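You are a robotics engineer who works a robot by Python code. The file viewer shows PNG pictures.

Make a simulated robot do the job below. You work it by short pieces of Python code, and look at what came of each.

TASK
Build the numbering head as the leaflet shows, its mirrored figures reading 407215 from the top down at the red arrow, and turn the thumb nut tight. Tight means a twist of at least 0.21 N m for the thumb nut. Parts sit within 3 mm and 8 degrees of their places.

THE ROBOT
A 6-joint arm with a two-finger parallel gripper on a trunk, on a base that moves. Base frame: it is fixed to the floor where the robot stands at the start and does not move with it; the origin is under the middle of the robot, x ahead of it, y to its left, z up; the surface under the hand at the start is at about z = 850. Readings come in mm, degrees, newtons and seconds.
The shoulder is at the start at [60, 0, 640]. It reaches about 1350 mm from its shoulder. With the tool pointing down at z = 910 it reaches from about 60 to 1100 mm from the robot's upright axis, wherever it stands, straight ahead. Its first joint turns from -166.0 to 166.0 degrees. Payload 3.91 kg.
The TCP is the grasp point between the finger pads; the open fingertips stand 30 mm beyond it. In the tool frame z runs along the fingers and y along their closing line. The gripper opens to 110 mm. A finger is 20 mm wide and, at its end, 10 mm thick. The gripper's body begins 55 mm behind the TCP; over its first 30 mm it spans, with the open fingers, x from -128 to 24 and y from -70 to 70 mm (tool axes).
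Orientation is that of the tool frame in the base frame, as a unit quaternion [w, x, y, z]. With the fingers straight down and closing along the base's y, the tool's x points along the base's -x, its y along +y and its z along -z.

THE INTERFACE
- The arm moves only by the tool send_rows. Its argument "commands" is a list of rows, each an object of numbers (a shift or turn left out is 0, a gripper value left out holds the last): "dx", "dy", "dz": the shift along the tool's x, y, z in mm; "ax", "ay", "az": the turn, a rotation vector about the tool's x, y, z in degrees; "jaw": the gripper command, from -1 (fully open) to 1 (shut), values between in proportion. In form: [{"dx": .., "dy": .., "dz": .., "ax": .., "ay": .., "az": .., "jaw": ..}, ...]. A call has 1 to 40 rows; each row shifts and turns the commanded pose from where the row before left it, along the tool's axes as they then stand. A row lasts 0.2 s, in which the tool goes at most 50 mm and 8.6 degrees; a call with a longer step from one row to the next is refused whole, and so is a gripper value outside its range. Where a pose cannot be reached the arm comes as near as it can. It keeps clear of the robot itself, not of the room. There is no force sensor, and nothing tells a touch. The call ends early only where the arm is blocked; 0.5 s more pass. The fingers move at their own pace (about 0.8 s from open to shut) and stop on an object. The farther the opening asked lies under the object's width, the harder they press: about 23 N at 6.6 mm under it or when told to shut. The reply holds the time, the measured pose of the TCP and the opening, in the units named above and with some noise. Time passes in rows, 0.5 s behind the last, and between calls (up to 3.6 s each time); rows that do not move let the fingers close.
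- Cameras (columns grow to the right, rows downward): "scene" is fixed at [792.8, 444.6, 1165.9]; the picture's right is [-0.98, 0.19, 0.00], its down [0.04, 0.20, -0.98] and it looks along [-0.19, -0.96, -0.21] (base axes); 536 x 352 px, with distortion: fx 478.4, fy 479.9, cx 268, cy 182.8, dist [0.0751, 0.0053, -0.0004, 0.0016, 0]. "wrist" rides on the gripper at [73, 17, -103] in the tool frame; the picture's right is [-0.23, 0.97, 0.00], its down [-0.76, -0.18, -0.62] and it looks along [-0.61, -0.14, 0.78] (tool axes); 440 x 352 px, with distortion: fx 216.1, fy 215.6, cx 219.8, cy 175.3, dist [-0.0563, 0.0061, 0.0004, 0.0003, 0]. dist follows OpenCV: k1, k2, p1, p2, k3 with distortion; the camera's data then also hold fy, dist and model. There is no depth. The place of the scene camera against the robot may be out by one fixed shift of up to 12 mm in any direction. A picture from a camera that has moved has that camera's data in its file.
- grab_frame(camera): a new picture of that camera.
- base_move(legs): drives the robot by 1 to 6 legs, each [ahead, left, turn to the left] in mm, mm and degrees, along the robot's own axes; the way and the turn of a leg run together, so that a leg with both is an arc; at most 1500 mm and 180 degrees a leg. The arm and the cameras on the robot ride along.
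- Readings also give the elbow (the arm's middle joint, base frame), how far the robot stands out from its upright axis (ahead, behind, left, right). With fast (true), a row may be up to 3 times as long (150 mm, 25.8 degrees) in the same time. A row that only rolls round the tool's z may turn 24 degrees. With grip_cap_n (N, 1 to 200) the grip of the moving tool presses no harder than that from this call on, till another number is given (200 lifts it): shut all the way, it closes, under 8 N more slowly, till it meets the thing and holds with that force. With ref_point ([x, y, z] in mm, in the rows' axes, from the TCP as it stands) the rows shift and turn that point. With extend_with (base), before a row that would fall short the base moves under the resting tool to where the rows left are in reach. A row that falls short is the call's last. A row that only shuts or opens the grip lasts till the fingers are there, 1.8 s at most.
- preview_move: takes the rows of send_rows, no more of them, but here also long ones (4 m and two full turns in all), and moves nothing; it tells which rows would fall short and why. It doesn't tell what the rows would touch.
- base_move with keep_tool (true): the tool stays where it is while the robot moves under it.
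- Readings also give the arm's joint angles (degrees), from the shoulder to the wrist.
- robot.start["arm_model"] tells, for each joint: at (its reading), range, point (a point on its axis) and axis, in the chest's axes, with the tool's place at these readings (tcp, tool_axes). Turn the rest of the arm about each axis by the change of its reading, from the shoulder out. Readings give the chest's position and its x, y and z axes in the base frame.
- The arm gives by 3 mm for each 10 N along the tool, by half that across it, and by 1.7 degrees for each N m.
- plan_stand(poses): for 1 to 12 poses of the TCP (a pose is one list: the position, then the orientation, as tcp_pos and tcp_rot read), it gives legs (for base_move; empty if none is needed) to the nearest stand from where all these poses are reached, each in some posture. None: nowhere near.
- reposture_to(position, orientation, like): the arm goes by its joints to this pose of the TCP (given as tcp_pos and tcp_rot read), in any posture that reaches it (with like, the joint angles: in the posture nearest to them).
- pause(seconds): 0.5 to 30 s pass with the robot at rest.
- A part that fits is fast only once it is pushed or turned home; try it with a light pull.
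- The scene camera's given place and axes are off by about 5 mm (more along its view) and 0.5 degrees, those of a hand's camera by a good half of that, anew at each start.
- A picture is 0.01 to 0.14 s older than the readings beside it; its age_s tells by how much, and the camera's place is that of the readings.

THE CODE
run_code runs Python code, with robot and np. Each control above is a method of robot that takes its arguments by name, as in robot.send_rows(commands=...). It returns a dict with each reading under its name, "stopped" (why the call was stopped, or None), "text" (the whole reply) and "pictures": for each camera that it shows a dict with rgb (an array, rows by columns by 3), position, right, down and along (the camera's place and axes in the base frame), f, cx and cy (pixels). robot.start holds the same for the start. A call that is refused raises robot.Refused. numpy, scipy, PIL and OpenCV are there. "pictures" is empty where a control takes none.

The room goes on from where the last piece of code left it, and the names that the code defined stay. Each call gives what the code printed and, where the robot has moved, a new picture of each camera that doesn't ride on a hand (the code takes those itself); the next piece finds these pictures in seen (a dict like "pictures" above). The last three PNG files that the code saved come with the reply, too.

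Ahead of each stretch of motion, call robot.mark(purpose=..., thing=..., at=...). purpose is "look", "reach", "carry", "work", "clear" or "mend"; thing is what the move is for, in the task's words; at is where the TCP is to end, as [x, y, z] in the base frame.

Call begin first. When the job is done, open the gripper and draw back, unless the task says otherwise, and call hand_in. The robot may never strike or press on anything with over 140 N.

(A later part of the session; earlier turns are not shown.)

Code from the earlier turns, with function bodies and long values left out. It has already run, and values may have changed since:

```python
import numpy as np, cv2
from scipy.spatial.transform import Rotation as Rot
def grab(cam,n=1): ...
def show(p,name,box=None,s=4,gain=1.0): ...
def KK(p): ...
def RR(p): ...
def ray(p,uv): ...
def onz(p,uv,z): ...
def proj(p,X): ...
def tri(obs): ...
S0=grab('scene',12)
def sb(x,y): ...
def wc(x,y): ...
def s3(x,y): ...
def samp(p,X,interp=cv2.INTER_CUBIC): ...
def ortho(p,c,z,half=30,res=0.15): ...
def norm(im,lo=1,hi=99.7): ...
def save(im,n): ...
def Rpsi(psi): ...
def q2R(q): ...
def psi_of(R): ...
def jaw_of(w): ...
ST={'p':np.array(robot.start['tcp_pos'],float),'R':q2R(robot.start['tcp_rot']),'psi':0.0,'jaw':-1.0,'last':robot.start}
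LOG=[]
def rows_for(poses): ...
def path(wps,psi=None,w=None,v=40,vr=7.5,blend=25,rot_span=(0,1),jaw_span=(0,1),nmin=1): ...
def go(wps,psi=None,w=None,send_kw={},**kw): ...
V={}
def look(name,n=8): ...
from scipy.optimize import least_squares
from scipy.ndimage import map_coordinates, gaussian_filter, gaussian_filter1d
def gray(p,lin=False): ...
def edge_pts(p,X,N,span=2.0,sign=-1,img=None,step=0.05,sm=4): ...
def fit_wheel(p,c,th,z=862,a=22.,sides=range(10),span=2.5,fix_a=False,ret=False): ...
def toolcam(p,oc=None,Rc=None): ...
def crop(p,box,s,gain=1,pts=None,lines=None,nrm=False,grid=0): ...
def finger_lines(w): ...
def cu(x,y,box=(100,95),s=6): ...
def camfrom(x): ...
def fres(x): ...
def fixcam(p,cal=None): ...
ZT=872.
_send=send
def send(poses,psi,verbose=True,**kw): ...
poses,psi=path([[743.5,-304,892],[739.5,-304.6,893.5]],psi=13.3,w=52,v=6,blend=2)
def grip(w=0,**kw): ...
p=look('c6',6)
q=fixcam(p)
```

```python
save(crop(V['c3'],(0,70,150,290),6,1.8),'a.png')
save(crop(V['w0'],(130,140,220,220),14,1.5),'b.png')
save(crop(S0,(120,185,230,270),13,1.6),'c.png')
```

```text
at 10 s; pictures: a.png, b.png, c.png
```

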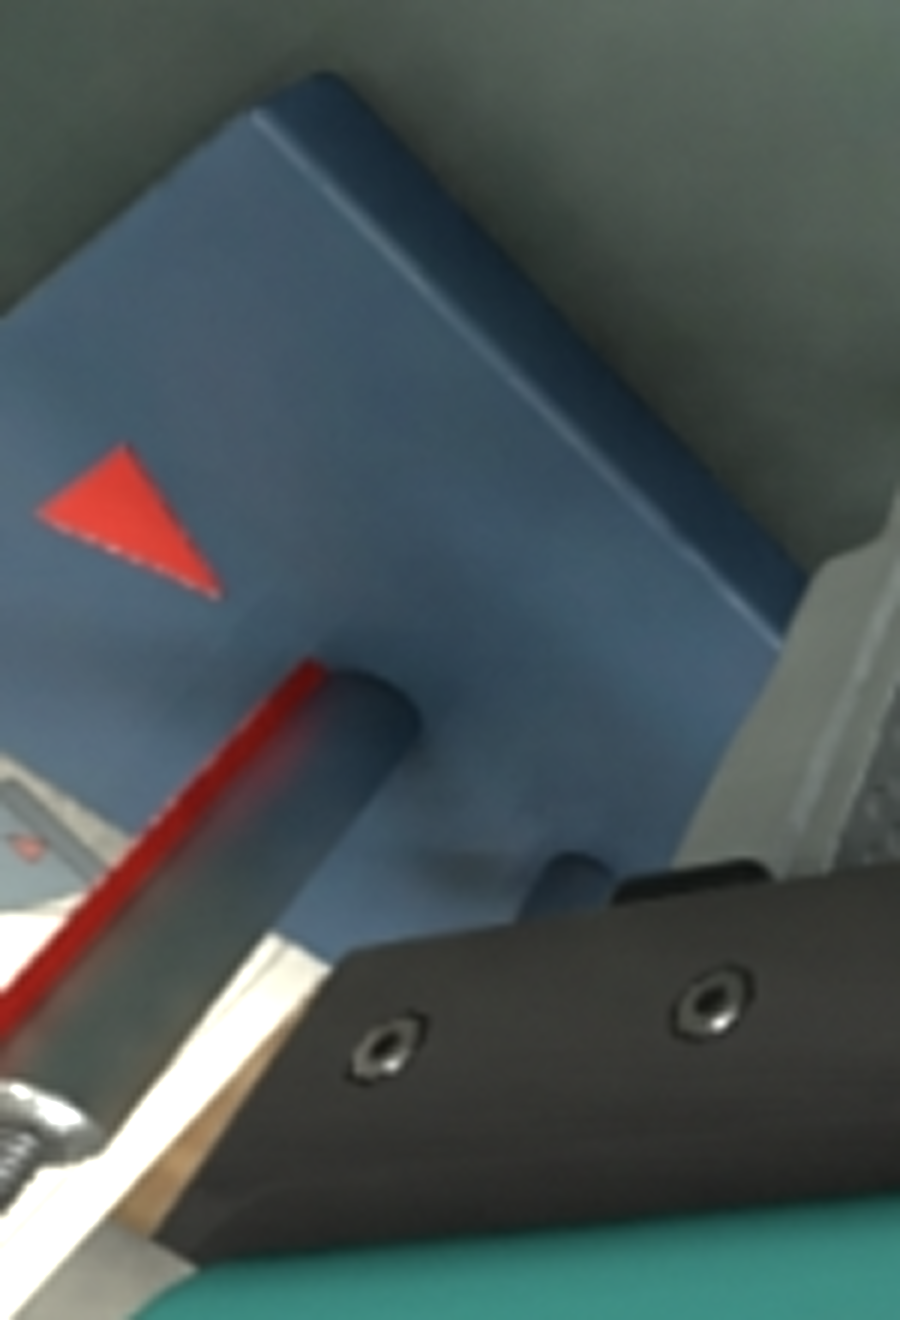

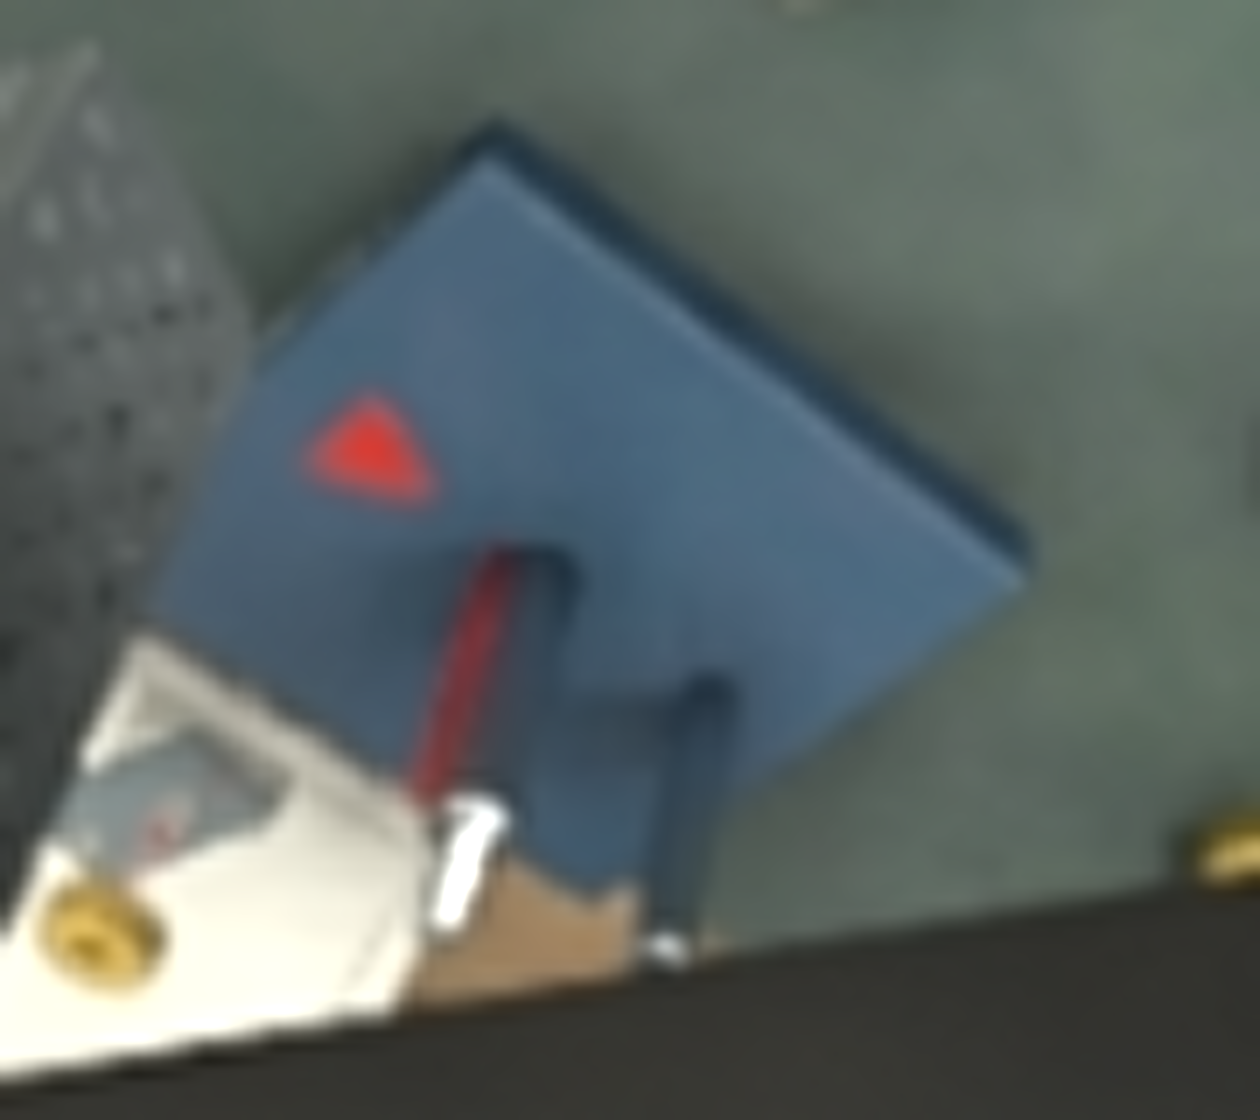

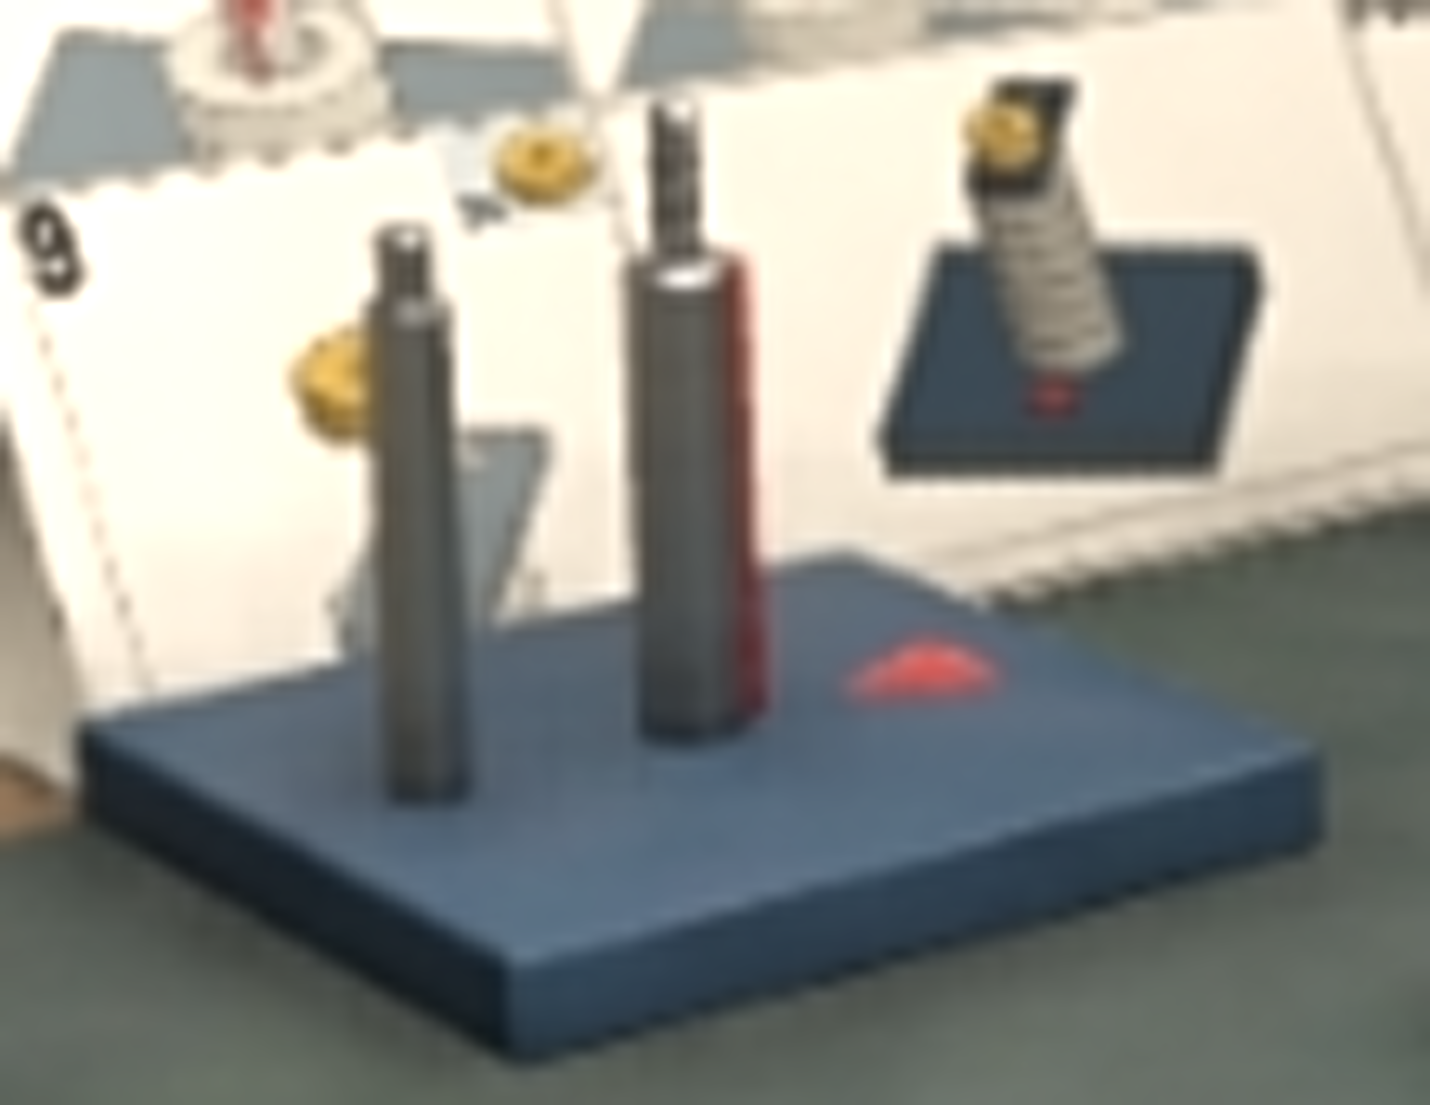

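```python
A3=lambda x,y:cu(x,y,(0,70),6); A0=lambda x,y:cu(x,y,(130,140),14); AS=lambda x,y:cu(x,y,(120,185),13)
OBS={'bc1':{'c3':A3(255,112),'w0':A0(487,162),'S':AS(1320,748),'c1':s3(474,391)},
'bc1b':{'c3':A3(330,66),'w0':A0(497,118),'S':AS(1325,845)},
'bc2':{'w0':A0(1028,580),'S':AS(513,962),'c1':s3(638,584)},
'bc3':{'S':AS(78,725)},'bc4':{'S':AS(848,548),'c2':s3(140,657),'c1':s3(272,510)},
'atip':{'c3':A3(226,601),'w0':A0(445,503),'S':AS(835,697)},
'aL':{'c3':A3(35,513),'w0':A0(298,468),'S':AS(928,638)},
'aR':{'c3':A3(127,441),'w0':A0(376,388),'S':AS(1008,688)},
'stop':{'w0':A0(448,918),'S':AS(675,108)},
'ssh':{'w0':A0(472,820),'S':AS(678,266),'c3':A3(28,1128)},
'sbot':{'S':AS(692,727),'w0':A0(530,582),'c3':A3(362,722)},
'ptop':{'S':AS(403,235),'w0':A0(662,975)},
'pbot':{'S':AS(428,793),'w0':A0(706,700)},
'ph1':{'S':sb(1331,901),'w0':wc(1353,634),'c1':s3(1074,375),'c2':s3(1243,508),'c3':s3(1227,282)},
'ph2':{'S':sb(1119,893),'w0':wc(1337,716),'c1':s3(1018,455),'c3':s3(1111,427)},
'wA':{'S':s3(1042,652),'w0':wc(146,124)},'wB':{'S':s3(1035,708),'w0':wc(543,176)},
'wC':{'S':sb(1372,530),'w0':proj(V['w0'],[673.15,-355.79,862]),'c1':proj(V['c1'],[673.19,-352.61,862])},
'wD':{'S':sb(773,680),'w0':proj(V['w0'],[819.47,-287.93,862]),'c1':s3(779,573)},'wE':{'S':sb(603,867),'w0':proj(V['w0'],[849.7,-199.56,862])}}
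del OBS['bc3']
def perturb(p,x):
    q=dict(p); D=Rot.from_rotvec(np.radians(x[3:])).as_matrix()
    q['position']=p['position']+x[:3]; q['right'],q['down'],q['along']=RR(p)@D.T; return q
cams={k:fixcam(V[k]) for k in('w0','c1','c2','c3')}; cams['S']=S0
ck=list(cams); pk=list(OBS)
X0=np.array([tri([(cams[c],uv) for c,uv in OBS[k].items()])[0] for k in pk])
def bares(x):
    C={c:perturb(cams[c],x[6*i:6*i+6]) for i,c in enumerate(ck)}; X=x[6*len(ck):].reshape(-1,3); r=[]
    for i,k in enumerate(pk):
        for c,uv in OBS[k].items(): r+=list((proj(C[c],X[i])-uv)/0.4)
        if k[0]=='w': r.append((X[i,2]-871.5)/0.7)
    for i,c in enumerate(ck): r+=list(x[6*i:6*i+6]/([10]*3+[.5]*3 if c=='S' else [1.]*3+[.2]*3))
    return np.array(r)
s=least_squares(bares,np.r_[np.zeros(6*len(ck)),X0.ravel()],loss='soft_l1')
for i,c in enumerate(ck): print(c,s.x[6*i:6*i+6].round(2))
PT=dict(zip(pk,s.x[6*len(ck):].reshape(-1,3)))
for k in pk: print(k,PT[k].round(1))
print(np.std(bares(s.x)))
SC=s.x[6*ck.index('S'):][:6]; S0c=perturb(S0,SC)
az=lambda d:np.degrees(np.arctan2(d[1],d[0]))
print(az(PT['bc2']-PT['bc1']),az(PT['bc1']-PT['bc4'])-90,az(PT['pbot']-PT['sbot']),az(PT['pbot']-PT['atip']),np.linalg.norm(PT['pbot']-PT['sbot']),np.linalg.norm(PT['ph1']-PT['ph2']),az(PT['ph2']-PT['ph1']))
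for k,a in {'wF':sb(232,560),'nut':sb(343,624)}.items(): print(k,onz(S0c,a,872))
```

```text
w0 [ 0.6  -0.34 -0.12 -0.09 -0.08 -0.03]
c1 [ 0.17 -0.05  0.26 -0.12 -0.21  0.05]
c2 [-0.08  0.15  0.66  0.04 -0.04  0.  ]
c3 [-0.68  0.33  1.76  0.12  0.06 -0.05]
S [ -2.94 -17.26  -4.18  -0.19   0.45   0.02]
bc1 [ 709.3 -418.4  875.3]
bc1b [ 708.4 -418.9  860.4]
bc2 [ 818.8 -355.5  873.9]
bc4 [ 770.7 -525.6  874.1]
atip [ 775.7 -454.   875.1]
aL [ 761.4 -474.   875.4]
aR [ 750.7 -456.   874.1]
stop [ 795.1 -440.9  965.7]
ssh [ 795.5 -441.8  943.3]
sbot [ 797.  -443.2  875.8]
ptop [ 831.5 -419.2  954.3]
pbot [ 832.  -422.9  874.7]
ph1 [ 708.3 -169.9  864.4]
ph2 [ 748.3 -181.   864.4]
wA [ 413.4 -553.8  871.4]
wB [ 465.  -426.9  871.3]
wC [ 673.1 -349.8  871.6]
wD [ 815.3 -284.   871. ]
wE [ 845.1 -197.1  871.4]
0.6762336447608407
29.87231010752277 29.8458141436719 30.09202867579155 28.87819385234238 40.486693915039204 41.45307786116121 -15.502844445896804
wF [ 942.17146654 -380.21062987  872.        ]
nut [ 910.9237156  -333.16408794  872.        ]
at 10 s; pictures: none, as the robot has not moved
```

```python
SH=np.array([796.,-442.]); AX=29.9
robot.mark(purpose='carry',thing='first figure wheel (5) onto the shaft',at=[796,-442,925])
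r=go([[739.5,-310,1020],[797,-443,1016]],psi=AX+18,blend=70,rot_span=(0.15,1))
p=look('h1',8); show(p,'a.png',None,3,1.3)
```

```text
t 12.4 stop None cmd [ 797. -443. 1016.] 47.9 err [-1.2  0.7  2.5] rot err [-0.05  0.1  -0.1 ] w 41.7 J [31.1, 26.9, 0.0, 59.5, 0.1, 93.4, -78.9]
   chest [63.5, -0.3, 638.0] [0.0046, -0.0022, 1.0]
at 12 s; pictures: scene, a.png
```

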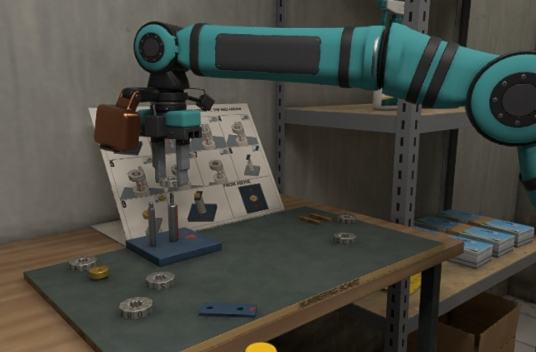

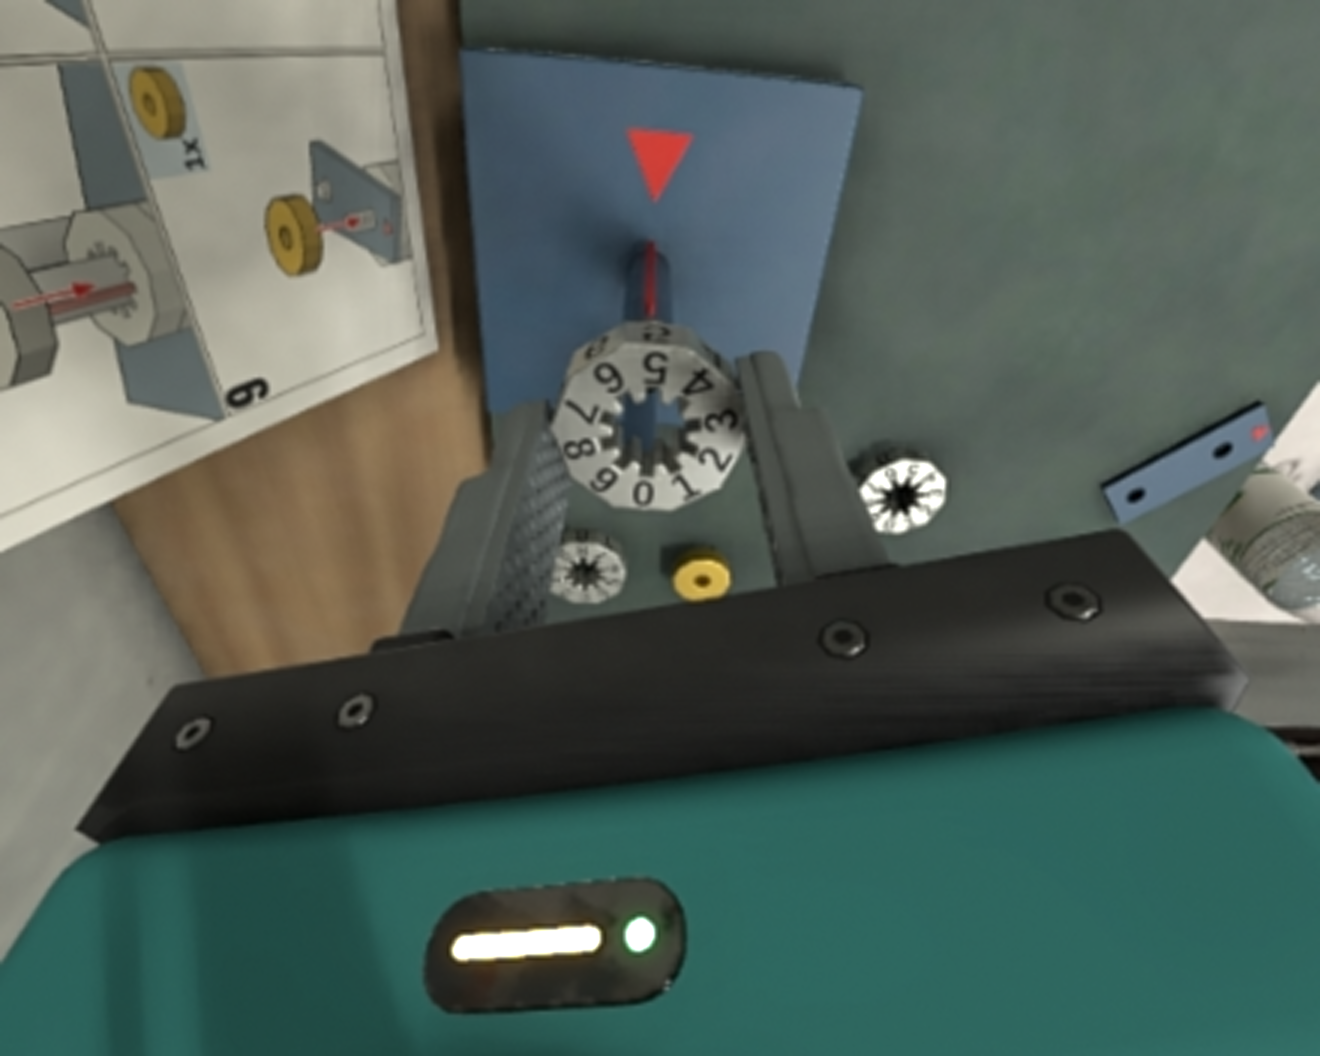

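```python
def B2W(b,U):
    U=np.atleast_2d(np.array(U,float)); c,s=np.cos(np.radians(b[3])),np.sin(np.radians(b[3]))
    return np.c_[b[0]+c*U[:,0]-s*U[:,1],b[1]+s*U[:,0]+c*U[:,1],b[2]+U[:,2]]
def W2B(b,X):
    X=np.atleast_2d(np.array(X,float))-b[:3]; c,s=np.cos(np.radians(b[3])),np.sin(np.radians(b[3]))
    return np.c_[c*X[:,0]+s*X[:,1],-s*X[:,0]+c*X[:,1],X[:,2]]
def circ(c,r,n=48): 
    t=np.linspace(0,2*np.pi,n); return np.c_[c[0]+r*np.cos(t),c[1]+r*np.sin(t),np.full(n,c[2])]
def poly(P,n=12):
    P=np.array(P,float); return np.vstack([np.linspace(P[i],P[i+1],n) for i in range(len(P)-1)])
def borth(p,b,z,ur=(-70,70),vr=(-70,70),res=0.12):
    Vv,U=np.meshgrid(np.arange(vr[0],vr[1],res),np.arange(ur[0],ur[1],res))
    X=B2W(b,np.c_[U.ravel(),Vv.ravel(),np.full(U.size,z)]).reshape(*U.shape,3); return samp(p,X)
B0=np.array([796,-442,875,29.9])
q=fixcam(V['h1']); print(q['pt'],psi_of(q['Rt']))
im=np.ascontiguousarray(np.clip(borth(q,B0,0,(-70,50))*1.7,0,255).astype(np.uint8))
for k in range(-70,71,10):
    c=int((k+70)/.12); cv2.line(im,(c,0),(c,12),(255,255,0)); cv2.line(im,(0,c),(12,c),(255,255,0))
cv2.line(im,(583,0),(583,1000),(255,255,0)); cv2.line(im,(0,583),(1166,583),(255,255,0))
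save(im,'a.png')
save(crop(q,(175,70,260,180),11,1.5),'b.png')
```

```text
[ 795.15263732 -443.05959945 1017.80748353] 47.837895287637224
at 12 s; pictures: a.png, b.png
```

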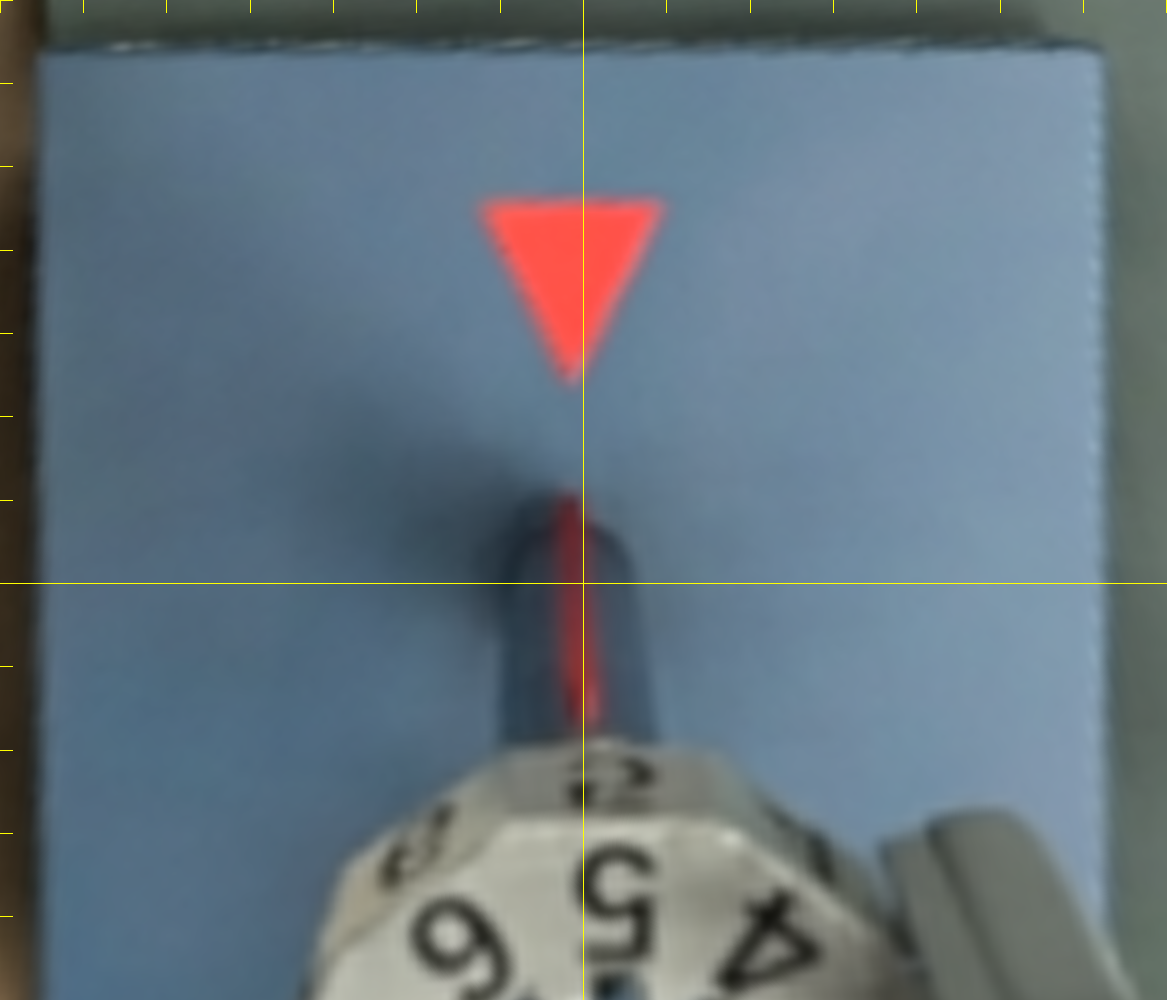

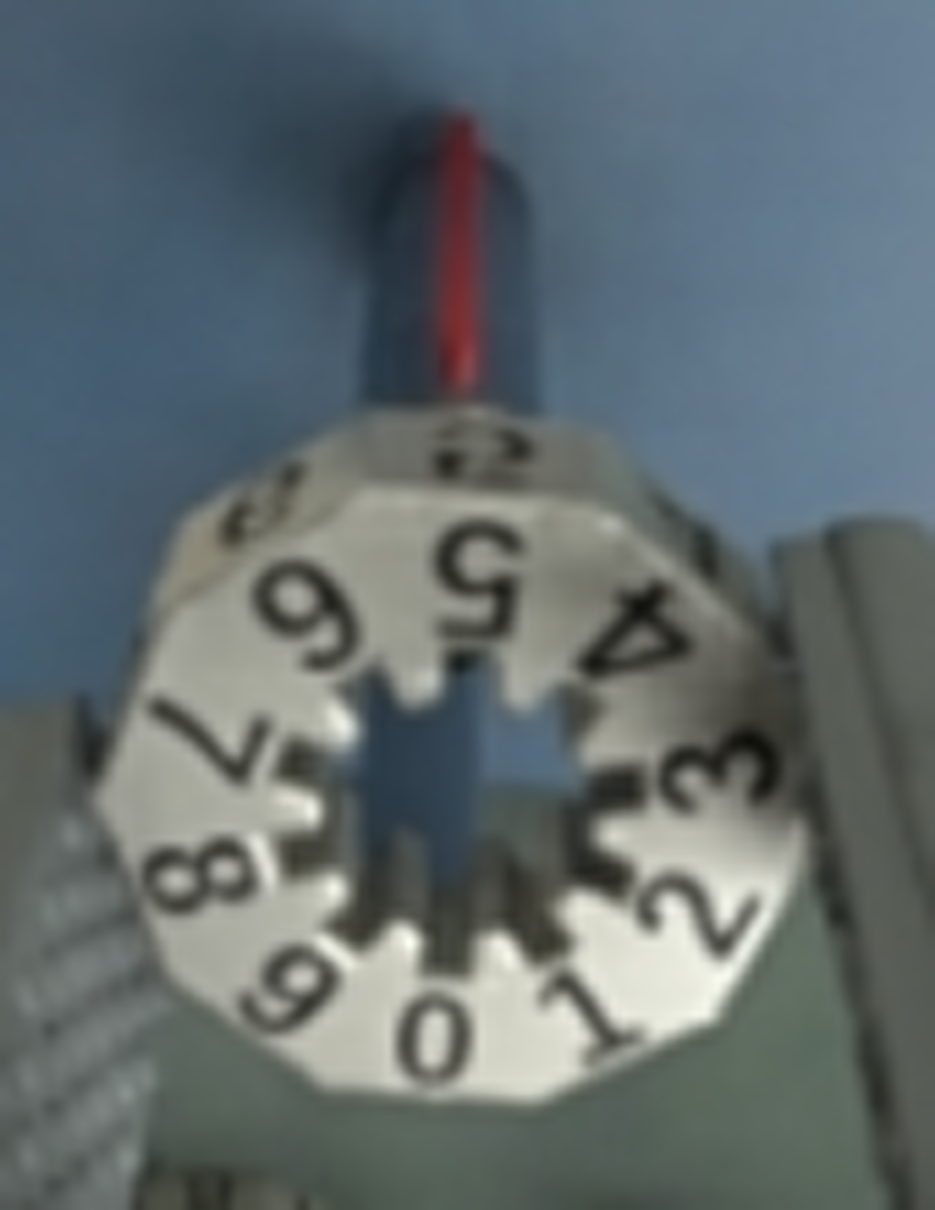

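```python
def chan(p,kind):
    r,g,b=[p['rgb'][...,i] for i in range(3)]
    return {'red':r-0.5*(g+b),'blue':b-0.5*(r+g),'R':r,'B':b,'gray':(r+g+b)/3}[kind]
# base edges: (P0,P1,channel,sign) in base-local mm, outward normal to the right of P0->P1
GEO=dict(H=64.,at=-23.3,ab=-45.8,aw=11.4)
def base_edges(G,which):
    H=G['H']; E={'front':([-H,-55],[-H,55],[-1,0],'B'),'left':([-58,-H],[5,-H],[0,-1],'B'),'right':([-58,H],[5,H],[0,1],'B')}
    a,b,w=G['at'],G['ab'],G['aw']; n=np.array([w,a-b]);n/=np.linalg.norm(n)
    lerp=lambda P,Q:(np.array(P)*.85+np.array(Q)*.15,np.array(P)*.15+np.array(Q)*.85)
    E['ab']=(*lerp([b,-w],[b,w]),[-1,0],'R'); E['al']=(*lerp([b,-w],[a,0]),n*[1,-1],'R'); E['ar']=(*lerp([b,w],[a,0]),n,'R')
    return {k:E[k] for k in which}
def fit_base(q,b,which=('front','left','right','ab','al','ar'),free=(),G=None,zsig=None,verbose=True,urange=None):
    G=dict(GEO if G is None else G); b=np.array(b,float); z0=b[2]
    for it in range(4):
        M={}
        for k,(P0,P1,n,ch) in base_edges(G,which).items():
            if urange is not None and k in('left','right'): P0=[urange[0],P0[1]];P1=[urange[1],P1[1]]
            U=np.c_[np.linspace(P0,P1,30 if k[0]!='a' else 15),np.zeros(30 if k[0]!='a' else 15)]; X=B2W(b,U); N=B2W(b,U+[*n,0])-X
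            uv0=proj(q,X); vis=(uv0[:,0]>4)&(uv0[:,0]<435)&(uv0[:,1]>4)
            if vis.sum()<4: continue
            uv,st,_=edge_pts(q,X[vis],N[vis],3 if it<2 else 1.5,img=chan(q,ch)); ok=st>0.4*np.median(st); M[k]=uv[ok]
        def f(x,det=False):
            G2=dict(G); G2.update(zip(free,x[4:])); r={}
            for k,(P0,P1,n,ch) in base_edges(G2,list(M)).items(): r[k]=(W2B(x[:4],onz(q,M[k],x[2]))[:,:2]-P0)@np.array(n)
            if det: return r
            return np.r_[np.concatenate(list(r.values())),(x[2]-z0)/zsig if zsig else 0]
        s=least_squares(f,np.r_[b,[G[k] for k in free]],loss='soft_l1',f_scale=0.15); b=s.x[:4]; G.update(zip(free,s.x[4:]))
    if verbose: print('base',b.round(2),{k:round(G[k],2) for k in free},{k:(round(v.mean(),2),round(v.std(),2)) for k,v in f(s.x,True).items()})
    return b,G
q=fixcam(V['h1'])
b,G=fit_base(q,[796.7,-443.2,875,29.9],free=('at','ab','aw'))
# wheel template from the three close views on the board
def worth(q,x,z,half=24,res=0.15):
    g=np.arange(-half,half+1e-6,res); U,Vv=np.meshgrid(g,-g)
    return samp(q,B2W([x[0],x[1],z,x[2]],np.c_[U.ravel(),Vv.ravel(),0*U.ravel()]).reshape(*U.shape,3))
ims=[]
for k in('c3','c4','c5'):
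    qq=fixcam(V[k]); x,e=fit_wheel(qq,(737,-305),-4.8,z=ZT,a=20.5)
    z=qq['position'][2]-(qq['position'][2]-ZT)*20.8/x[3]; x,e=fit_wheel(qq,x[:2],x[2],z=z,a=20.8); print(k,z,x,e, qq['pt'][2]-z)
    ims.append(worth(qq,x,z,res=0.1))
im=np.ascontiguousarray(np.hstack([norm(i) for i in ims]).astype(np.uint8))
for i in range(3):
    for r in(8.3,11.5): cv2.circle(im,(240+481*i,240),int(r*10),(0,255,255),1)
save(im,'a.png')
import matplotlib; print(matplotlib.get_data_path())
```

```text
base [ 796.81 -443.25  874.46   29.85] {'at': np.float64(-23.19), 'ab': np.float64(-45.77), 'aw': np.float64(11.27)} {'front': (np.float64(0.13), np.float64(0.55)), 'left': (np.float64(0.07), np.float64(0.21)), 'right': (np.float64(-0.06), np.float64(0.11)), 'ab': (np.float64(0.01), np.float64(0.2)), 'al': (np.float64(-0.14), np.float64(0.13)), 'ar': (np.float64(0.11), np.float64(0.06))}
c3 869.5117849593518 [ 738.56182394 -305.28770448   -4.75249873   20.80224866] 0.1019287192667487 41.292391991101
c4 871.2214371232322 [ 737.40636119 -304.61573217   -4.50489467   20.79810748] 0.10072996403118259 20.522104164937332
c5 871.1397696141572 [ 737.99663078 -304.77303589   -4.91660004   20.79862645] 0.13855023439403735 23.379034985015437
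Traceback (most recent call last):
  File "code21", line 46, in <module>
    import matplotlib; print(matplotlib.get_data_path())
    ^^^^^^^^^^^^^^^^^
ModuleNotFoundError: No module named 'matplotlib'
at 12 s; pictures: a.png
```

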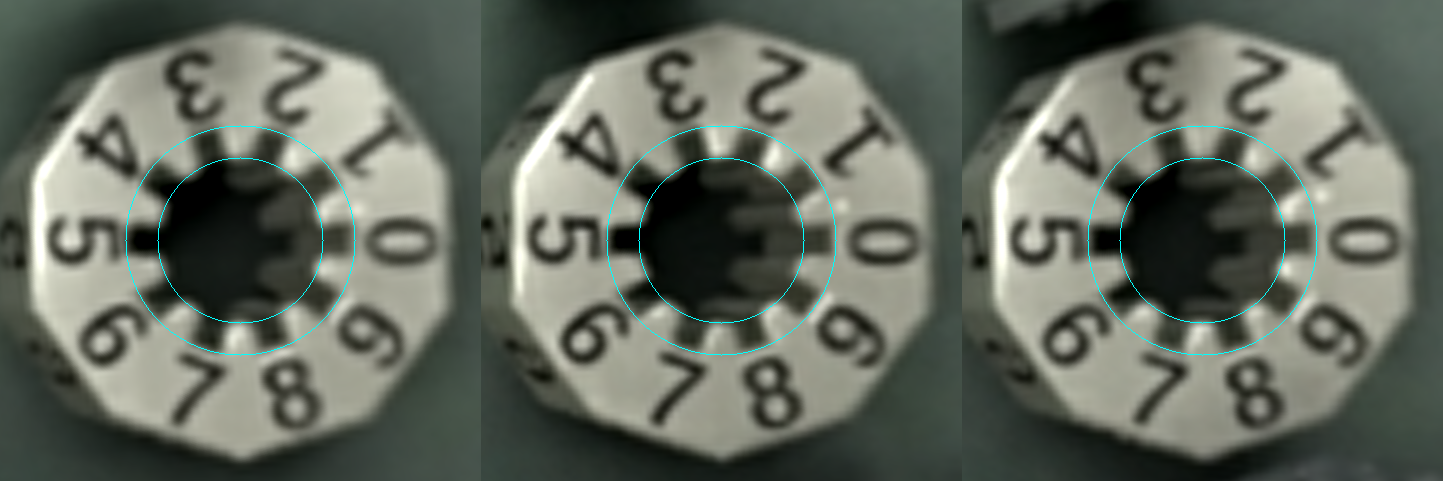

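```python
from scipy.ndimage import grey_closing
TR=0.15; tg=np.arange(-24,24+1e-6,TR); TU,TV=np.meshgrid(tg,-tg); Trad=np.hypot(TU,TV)
Tap=np.max([TU*np.cos(np.radians(36*k))+TV*np.sin(np.radians(36*k)) for k in range(10)],0)
ker=cv2.getStructuringElement(cv2.MORPH_ELLIPSE,(21,21))
def ink(im):
    g=im.mean(2).astype(np.float32); bg=cv2.GaussianBlur(cv2.morphologyEx(g,cv2.MORPH_CLOSE,ker),(0,0),3); return 1-g/np.maximum(bg,1)
def digit_boxes(T):
    out=[]
    for k in range(10):
        a=np.radians(36*k); r=np.arange(11.5,20.4,.02); t=np.arange(-4,4,.02); Rr,Tt=np.meshgrid(r,t,indexing='ij')
        I=map_coordinates(T,[(24-(Rr*np.sin(a)+Tt*np.cos(a)))/TR,(24+Rr*np.cos(a)-Tt*np.sin(a))/TR],order=1)
        m=I>0.36; m&=~((Rr<11.9))
        rr=Rr[m];tt=Tt[m]; out.append((rr.min(),rr.max(),tt.min(),tt.max()))
    return np.array(out)
poses0={}
for k in('c3','c4','c5'):
    qq=fixcam(V[k]); x,e=fit_wheel(qq,(737,-305),-4.8,z=ZT,a=20.5)
    z=qq['position'][2]-(qq['position'][2]-ZT)*20.8/x[3]; x,e=fit_wheel(qq,x[:2],x[2],z=z,a=20.8); poses0[k]=(qq,x.copy(),z)
    bx=digit_boxes(ink(worth(qq,x,z))); an=np.radians(36*np.arange(10))
    rc=bx[:,:2].mean(1); tc=bx[:,2:].mean(1)
    A=np.r_[np.c_[np.cos(an),np.sin(an),np.ones(10),np.zeros(10)],np.c_[-np.sin(an),np.cos(an),np.zeros(10),np.ones(10)]]
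    sol=np.linalg.lstsq(A,np.r_[rc,tc],rcond=None)[0]; print(k,sol.round(2),(A@sol-np.r_[rc,tc]).round(2))
    c=B2W([x[0],x[1],z,x[2]],[sol[0],sol[1],0])[0]; poses0[k]=(qq,np.r_[c[:2],x[2]],z)
TM=np.mean([ink(worth(*poses0[k])) for k in('c4','c5')],0)
MASK=(Trad>12.0)&(Tap<20.0)
def fit_tm(q,x0,z,tilt=False,fixz=False,mask=None,verbose=False,blur0=0):
    """pose of a wheel's top face: x,y,z,turn of figure 0 (,tilts); frame of q"""
    mask=MASK if mask is None else mask
    x=np.array([x0[0],x0[1],z,x0[2],0,0],float)
    def X3(x):
        U=np.c_[TU.ravel(),TV.ravel(),0*TU.ravel()]
        R=Rot.from_rotvec(np.radians([x[4],x[5],0])).as_matrix()@Rot.from_euler('z',x[3],degrees=True).as_matrix()
        return (U@R.T+x[:3]).reshape(*TU.shape,3)
    idx=[0,1,3]+([] if fixz else [2])+([4,5] if tilt else [])
    sub=mask&((np.arange(TU.size).reshape(TU.shape)%2)==0)
    for sg in(6,3,1):
        I=ink(samp(q,X3(x))); Is=gaussian_filter(I*(Tap<20.5),sg); Ts=gaussian_filter(TM*(Tap<20.5),np.hypot(sg,blur0))[sub]
        R0=Rot.from_rotvec(np.radians([x[4],x[5],0])).as_matrix()@Rot.from_euler('z',x[3],degrees=True).as_matrix(); c0=x[:3].copy()
        U=np.c_[TU[sub],TV[sub],0*TU[sub]]
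        def f(y):
            xx=x.copy(); xx[idx]=y
            R=Rot.from_rotvec(np.radians([xx[4],xx[5],0])).as_matrix()@Rot.from_euler('z',xx[3],degrees=True).as_matrix()
            P=(U@R.T+xx[:3]-c0)@R0; C=(q['position']-c0)@R0; P=C+(P-C)*(C[2]/(C[2]-P[:,2]))[:,None]
            v=map_coordinates(Is,[(24-P[:,1])/TR,(24+P[:,0])/TR],order=1)
            return (v-v.mean())/v.std()-(Ts-Ts.mean())/Ts.std()
        s=least_squares(lambda d:f(x[idx]+d-10),np.full(len(idx),10.),diff_step=2e-3); r=f(x[idx]+s.x-10); x[idx]=x[idx]+s.x-10
    return x,1-0.5*np.mean(r**2)
for k in('c3','c5','c6'):
    qq=fixcam(V[k]); print(k,*[np.round(a,2) for a in fit_tm(qq,(738,-305,-4.8),871)],*[np.round(a,2) for a in fit_tm(qq,(738,-305,-4.8),871,tilt=True)],qq['pt'].round(2))
q=fixcam(V['h1'])
print(*[np.round(a,2) for a in fit_tm(q,(795.5,-442.5,29.9),994.5)],*[np.round(a,2) for a in fit_tm(q,(795.5,-442.5,29.9),994.5,tilt=True)],q['pt'].round(2))
```

```text
c3 [ 0.21 -0.08 15.99 -0.07] [ 0.27  0.02 -0.02 -0.19  0.01  0.01 -0.03  0.06 -0.07 -0.06 -0.03  0.15
 -0.05  0.03  0.13 -0.12  0.01 -0.15  0.    0.02]
c4 [ 2.200e-01  1.000e-02  1.599e+01 -1.100e-01] [ 0.11 -0.05  0.01 -0.08  0.03 -0.    0.04 -0.   -0.03 -0.04  0.08 -0.19
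  0.02  0.06  0.07 -0.1   0.04 -0.1   0.01  0.11]
c5 [ 0.29 -0.06 15.98 -0.06] [ 0.2  -0.05 -0.07 -0.12 -0.04 -0.03 -0.06  0.08  0.05  0.01 -0.07  0.35
 -0.06 -0.01  0.02 -0.11  0.02 -0.15 -0.01  0.02]
c3 [ 738.73 -305.37  869.64   -4.7     0.      0.  ] 0.99 [ 7.3867e+02 -3.0538e+02  8.6976e+02 -4.7000e+00  1.0000e-02  2.5000e-01] 0.99 [ 740.52 -306.4   910.8 ]
c5 [ 738.28 -304.83  871.12   -4.73    0.      0.  ] 1.0 [ 7.3827e+02 -3.0483e+02  8.7114e+02 -4.7200e+00  5.0000e-02  3.0000e-02] 1.0 [ 737.54 -305.02  894.52]
c6 [ 738.46 -304.79  871.12   -4.76    0.      0.  ] 0.99 [ 7.3843e+02 -3.0479e+02  8.7118e+02 -4.7300e+00  1.4000e-01  1.1000e-01] 0.99 [ 737.6  -304.8   894.42]
[ 795.89 -442.65  994.71   29.95    0.      0.  ] 0.99 [ 7.9592e+02 -4.4263e+02  9.9464e+02  2.9890e+01 -1.5000e-01 -2.3000e-01] 0.99 [ 795.15 -443.06 1017.81]
at 12 s; pictures: none, as the robot has not moved
```

```python
BASE=b.copy(); GEO.update(G)
def status(name,digit,n=8,bfit=None,showit=True,which=('left','right','ab','al','ar')):
    p=look(name,n); q=fixcam(p)
    th=psi_of(q['Rt'])+GRIP['dth']; c=q['pt']+q['Rt']@GRIP['o']
    w,sc=fit_tm(q,(c[0],c[1],th),c[2],mask=GRIP.get('mask'))
    b,_=fit_base(q,BASE,which=which,zsig=1.0,verbose=True)
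    d=W2B(b,w[:3])[0]; dth=(w[3]+36*digit-180-b[3]+180)%360-180
    print(name,'tcp',q['pt'].round(2),'wheel',w[:4].round(2),round(sc,3),'in tool',(q['Rt'].T@(w[:3]-q['pt'])).round(2),'\n   wheel-base world',(w[:2]-b[:2]).round(2),'uvz',d.round(2),'dth',round(dth,2))
    if showit:
        L=[proj(q,B2W(b,circ([0,0,z],r))) for z,r in((ZSH,8),(ZST,4))]
        save(np.hstack([crop(q,(175,70,260,180),9,1.4),crop(q,(175,70,260,180),9,1.4,lines=L)]),'a.png')
    return q,w,b
ZSH,ZST=68.,91.
GRIP={'o':q['Rt'].T@(np.array([795.89,-442.65,994.71])-q['pt']),'dth':29.95-psi_of(q['Rt'])}
r=go([ST['p']+[0.9,-0.6,-20],ST['p']+[0.9,-0.6,-35]],v=10,blend=5)
q,w,b=status('h2',5)
show(q,'b.png',None,3,1.3)
```

```text
t 14.1 stop None cmd [ 797.9 -443.6  981. ] 47.9 err [-1.3  1.8  2.3] rot err [-0.05  0.1  -0.1 ] w 41.7 J [31.1, 26.5, 0.0, 63.9, 0.1, 89.4, -78.9]
   chest [63.6, -0.3, 638.0] [0.0046, -0.0022, 1.0]
base [ 796.64 -443.33  873.88   29.74] {} {'left': (np.float64(0.07), np.float64(0.16)), 'right': (np.float64(-0.09), np.float64(0.14)), 'ab': (np.float64(-0.05), np.float64(0.2)), 'al': (np.float64(-0.23), np.float64(0.12)), 'ar': (np.float64(0.13), np.float64(0.07))}
h2 tcp [ 794.96 -443.3   981.42] wheel [ 795.73 -442.9   958.35   29.88] 0.991 in tool [-0.76 -0.25 23.07] 
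   wheel-base world [-0.92  0.44] uvz [-0.58  0.83 84.47] dth 0.14
at 14 s; pictures: scene, a.png, b.png
```

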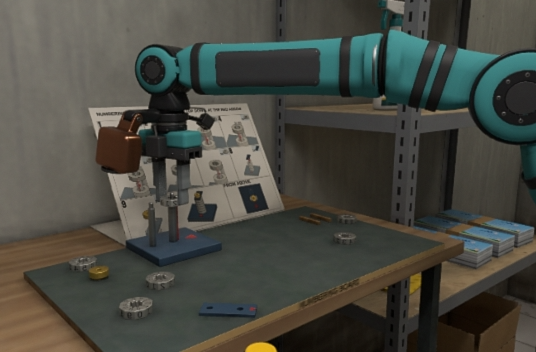

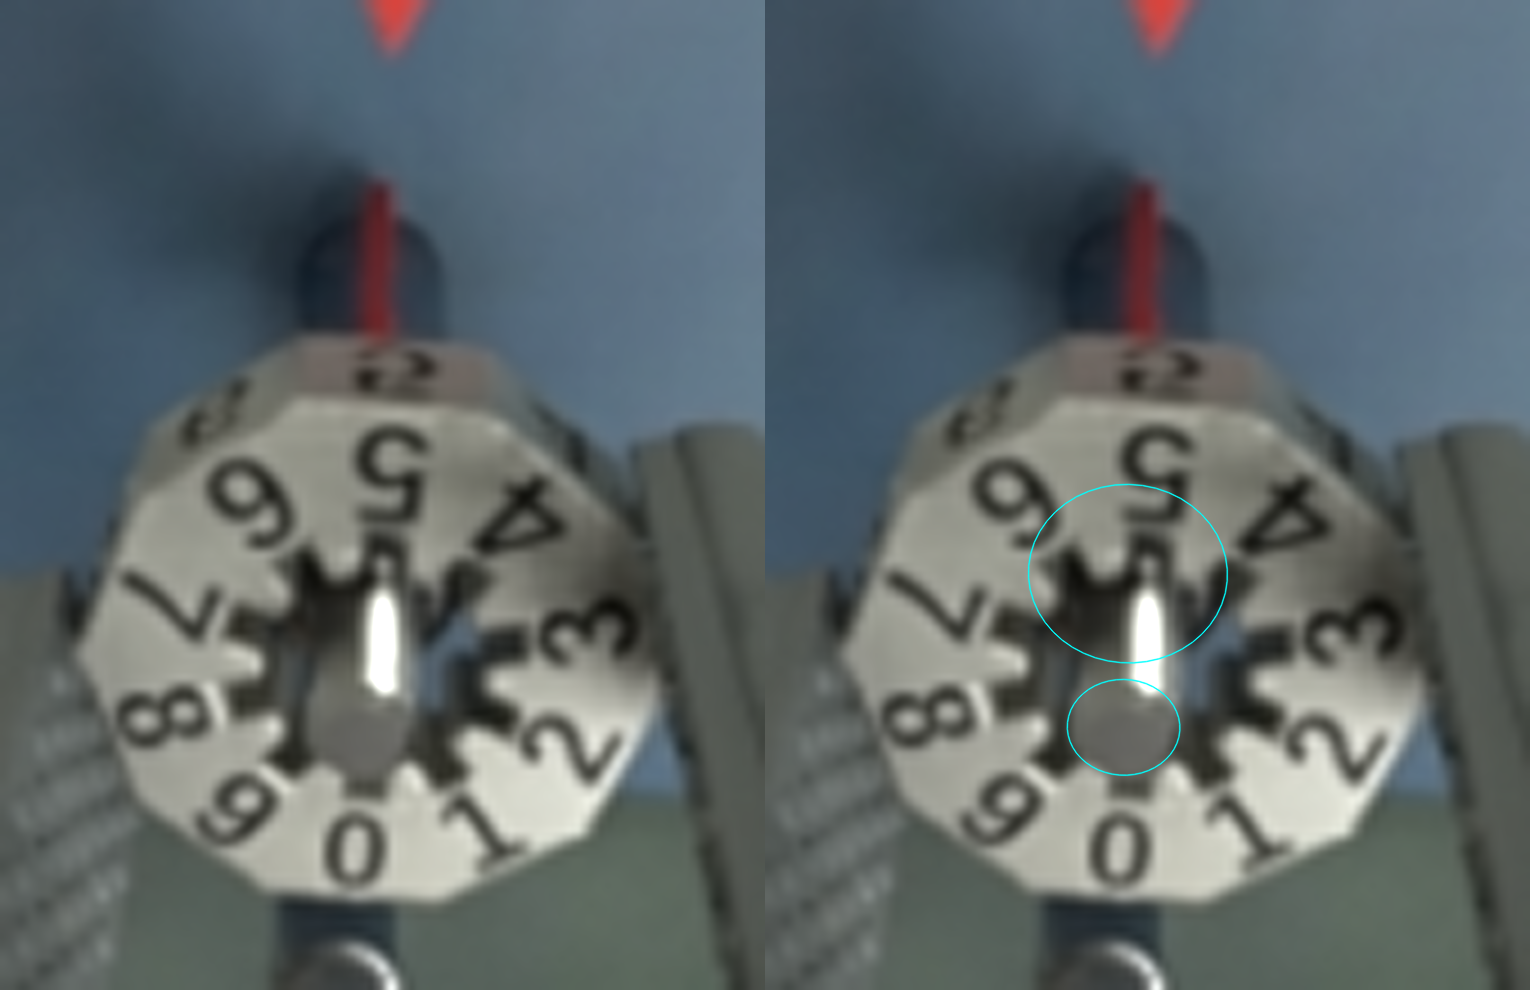

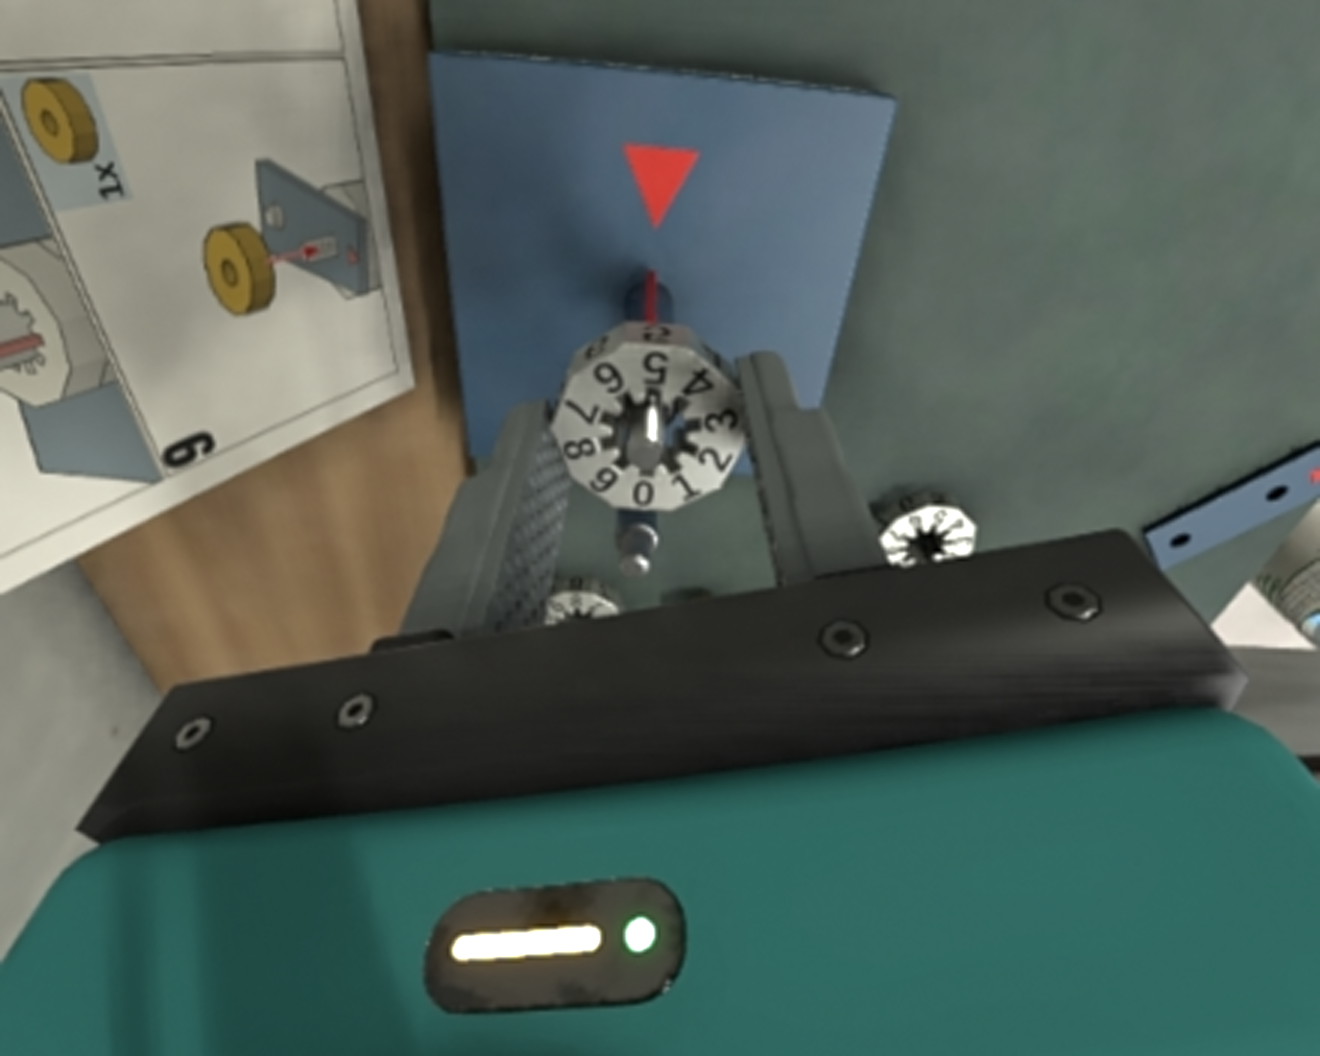

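```python
r=go([ST['p']+[0.95,-0.5,-2.5]],v=3)
q,w,b=status('h3',5)
```

```text
t 14.7 stop None cmd [ 798.8 -444.1  978.5] 47.9 err [-2.35  1.7   1.5 ] rot err [-0.05  0.1  -0.1 ] w 41.7 J [31.0, 26.6, 0.0, 63.9, 0.1, 89.3, -78.8]
   chest [63.6, -0.3, 638.0] [0.0047, -0.0022, 1.0]
base [ 797.54 -443.86  874.14   29.89] {} {'left': (np.float64(0.08), np.float64(0.19)), 'right': (np.float64(-0.09), np.float64(0.13)), 'ab': (np.float64(-0.0), np.float64(0.12)), 'al': (np.float64(-0.26), np.float64(0.09)), 'ar': (np.float64(0.14), np.float64(0.06))}
h3 tcp [ 797.35 -443.86  979.45] wheel [ 798.1  -443.42  956.32   29.93] 0.992 in tool [-0.79 -0.26 23.13] 
   wheel-base world [0.57 0.44] uvz [ 0.71  0.1  82.18] dth 0.04
at 15 s; pictures: scene, a.png
```

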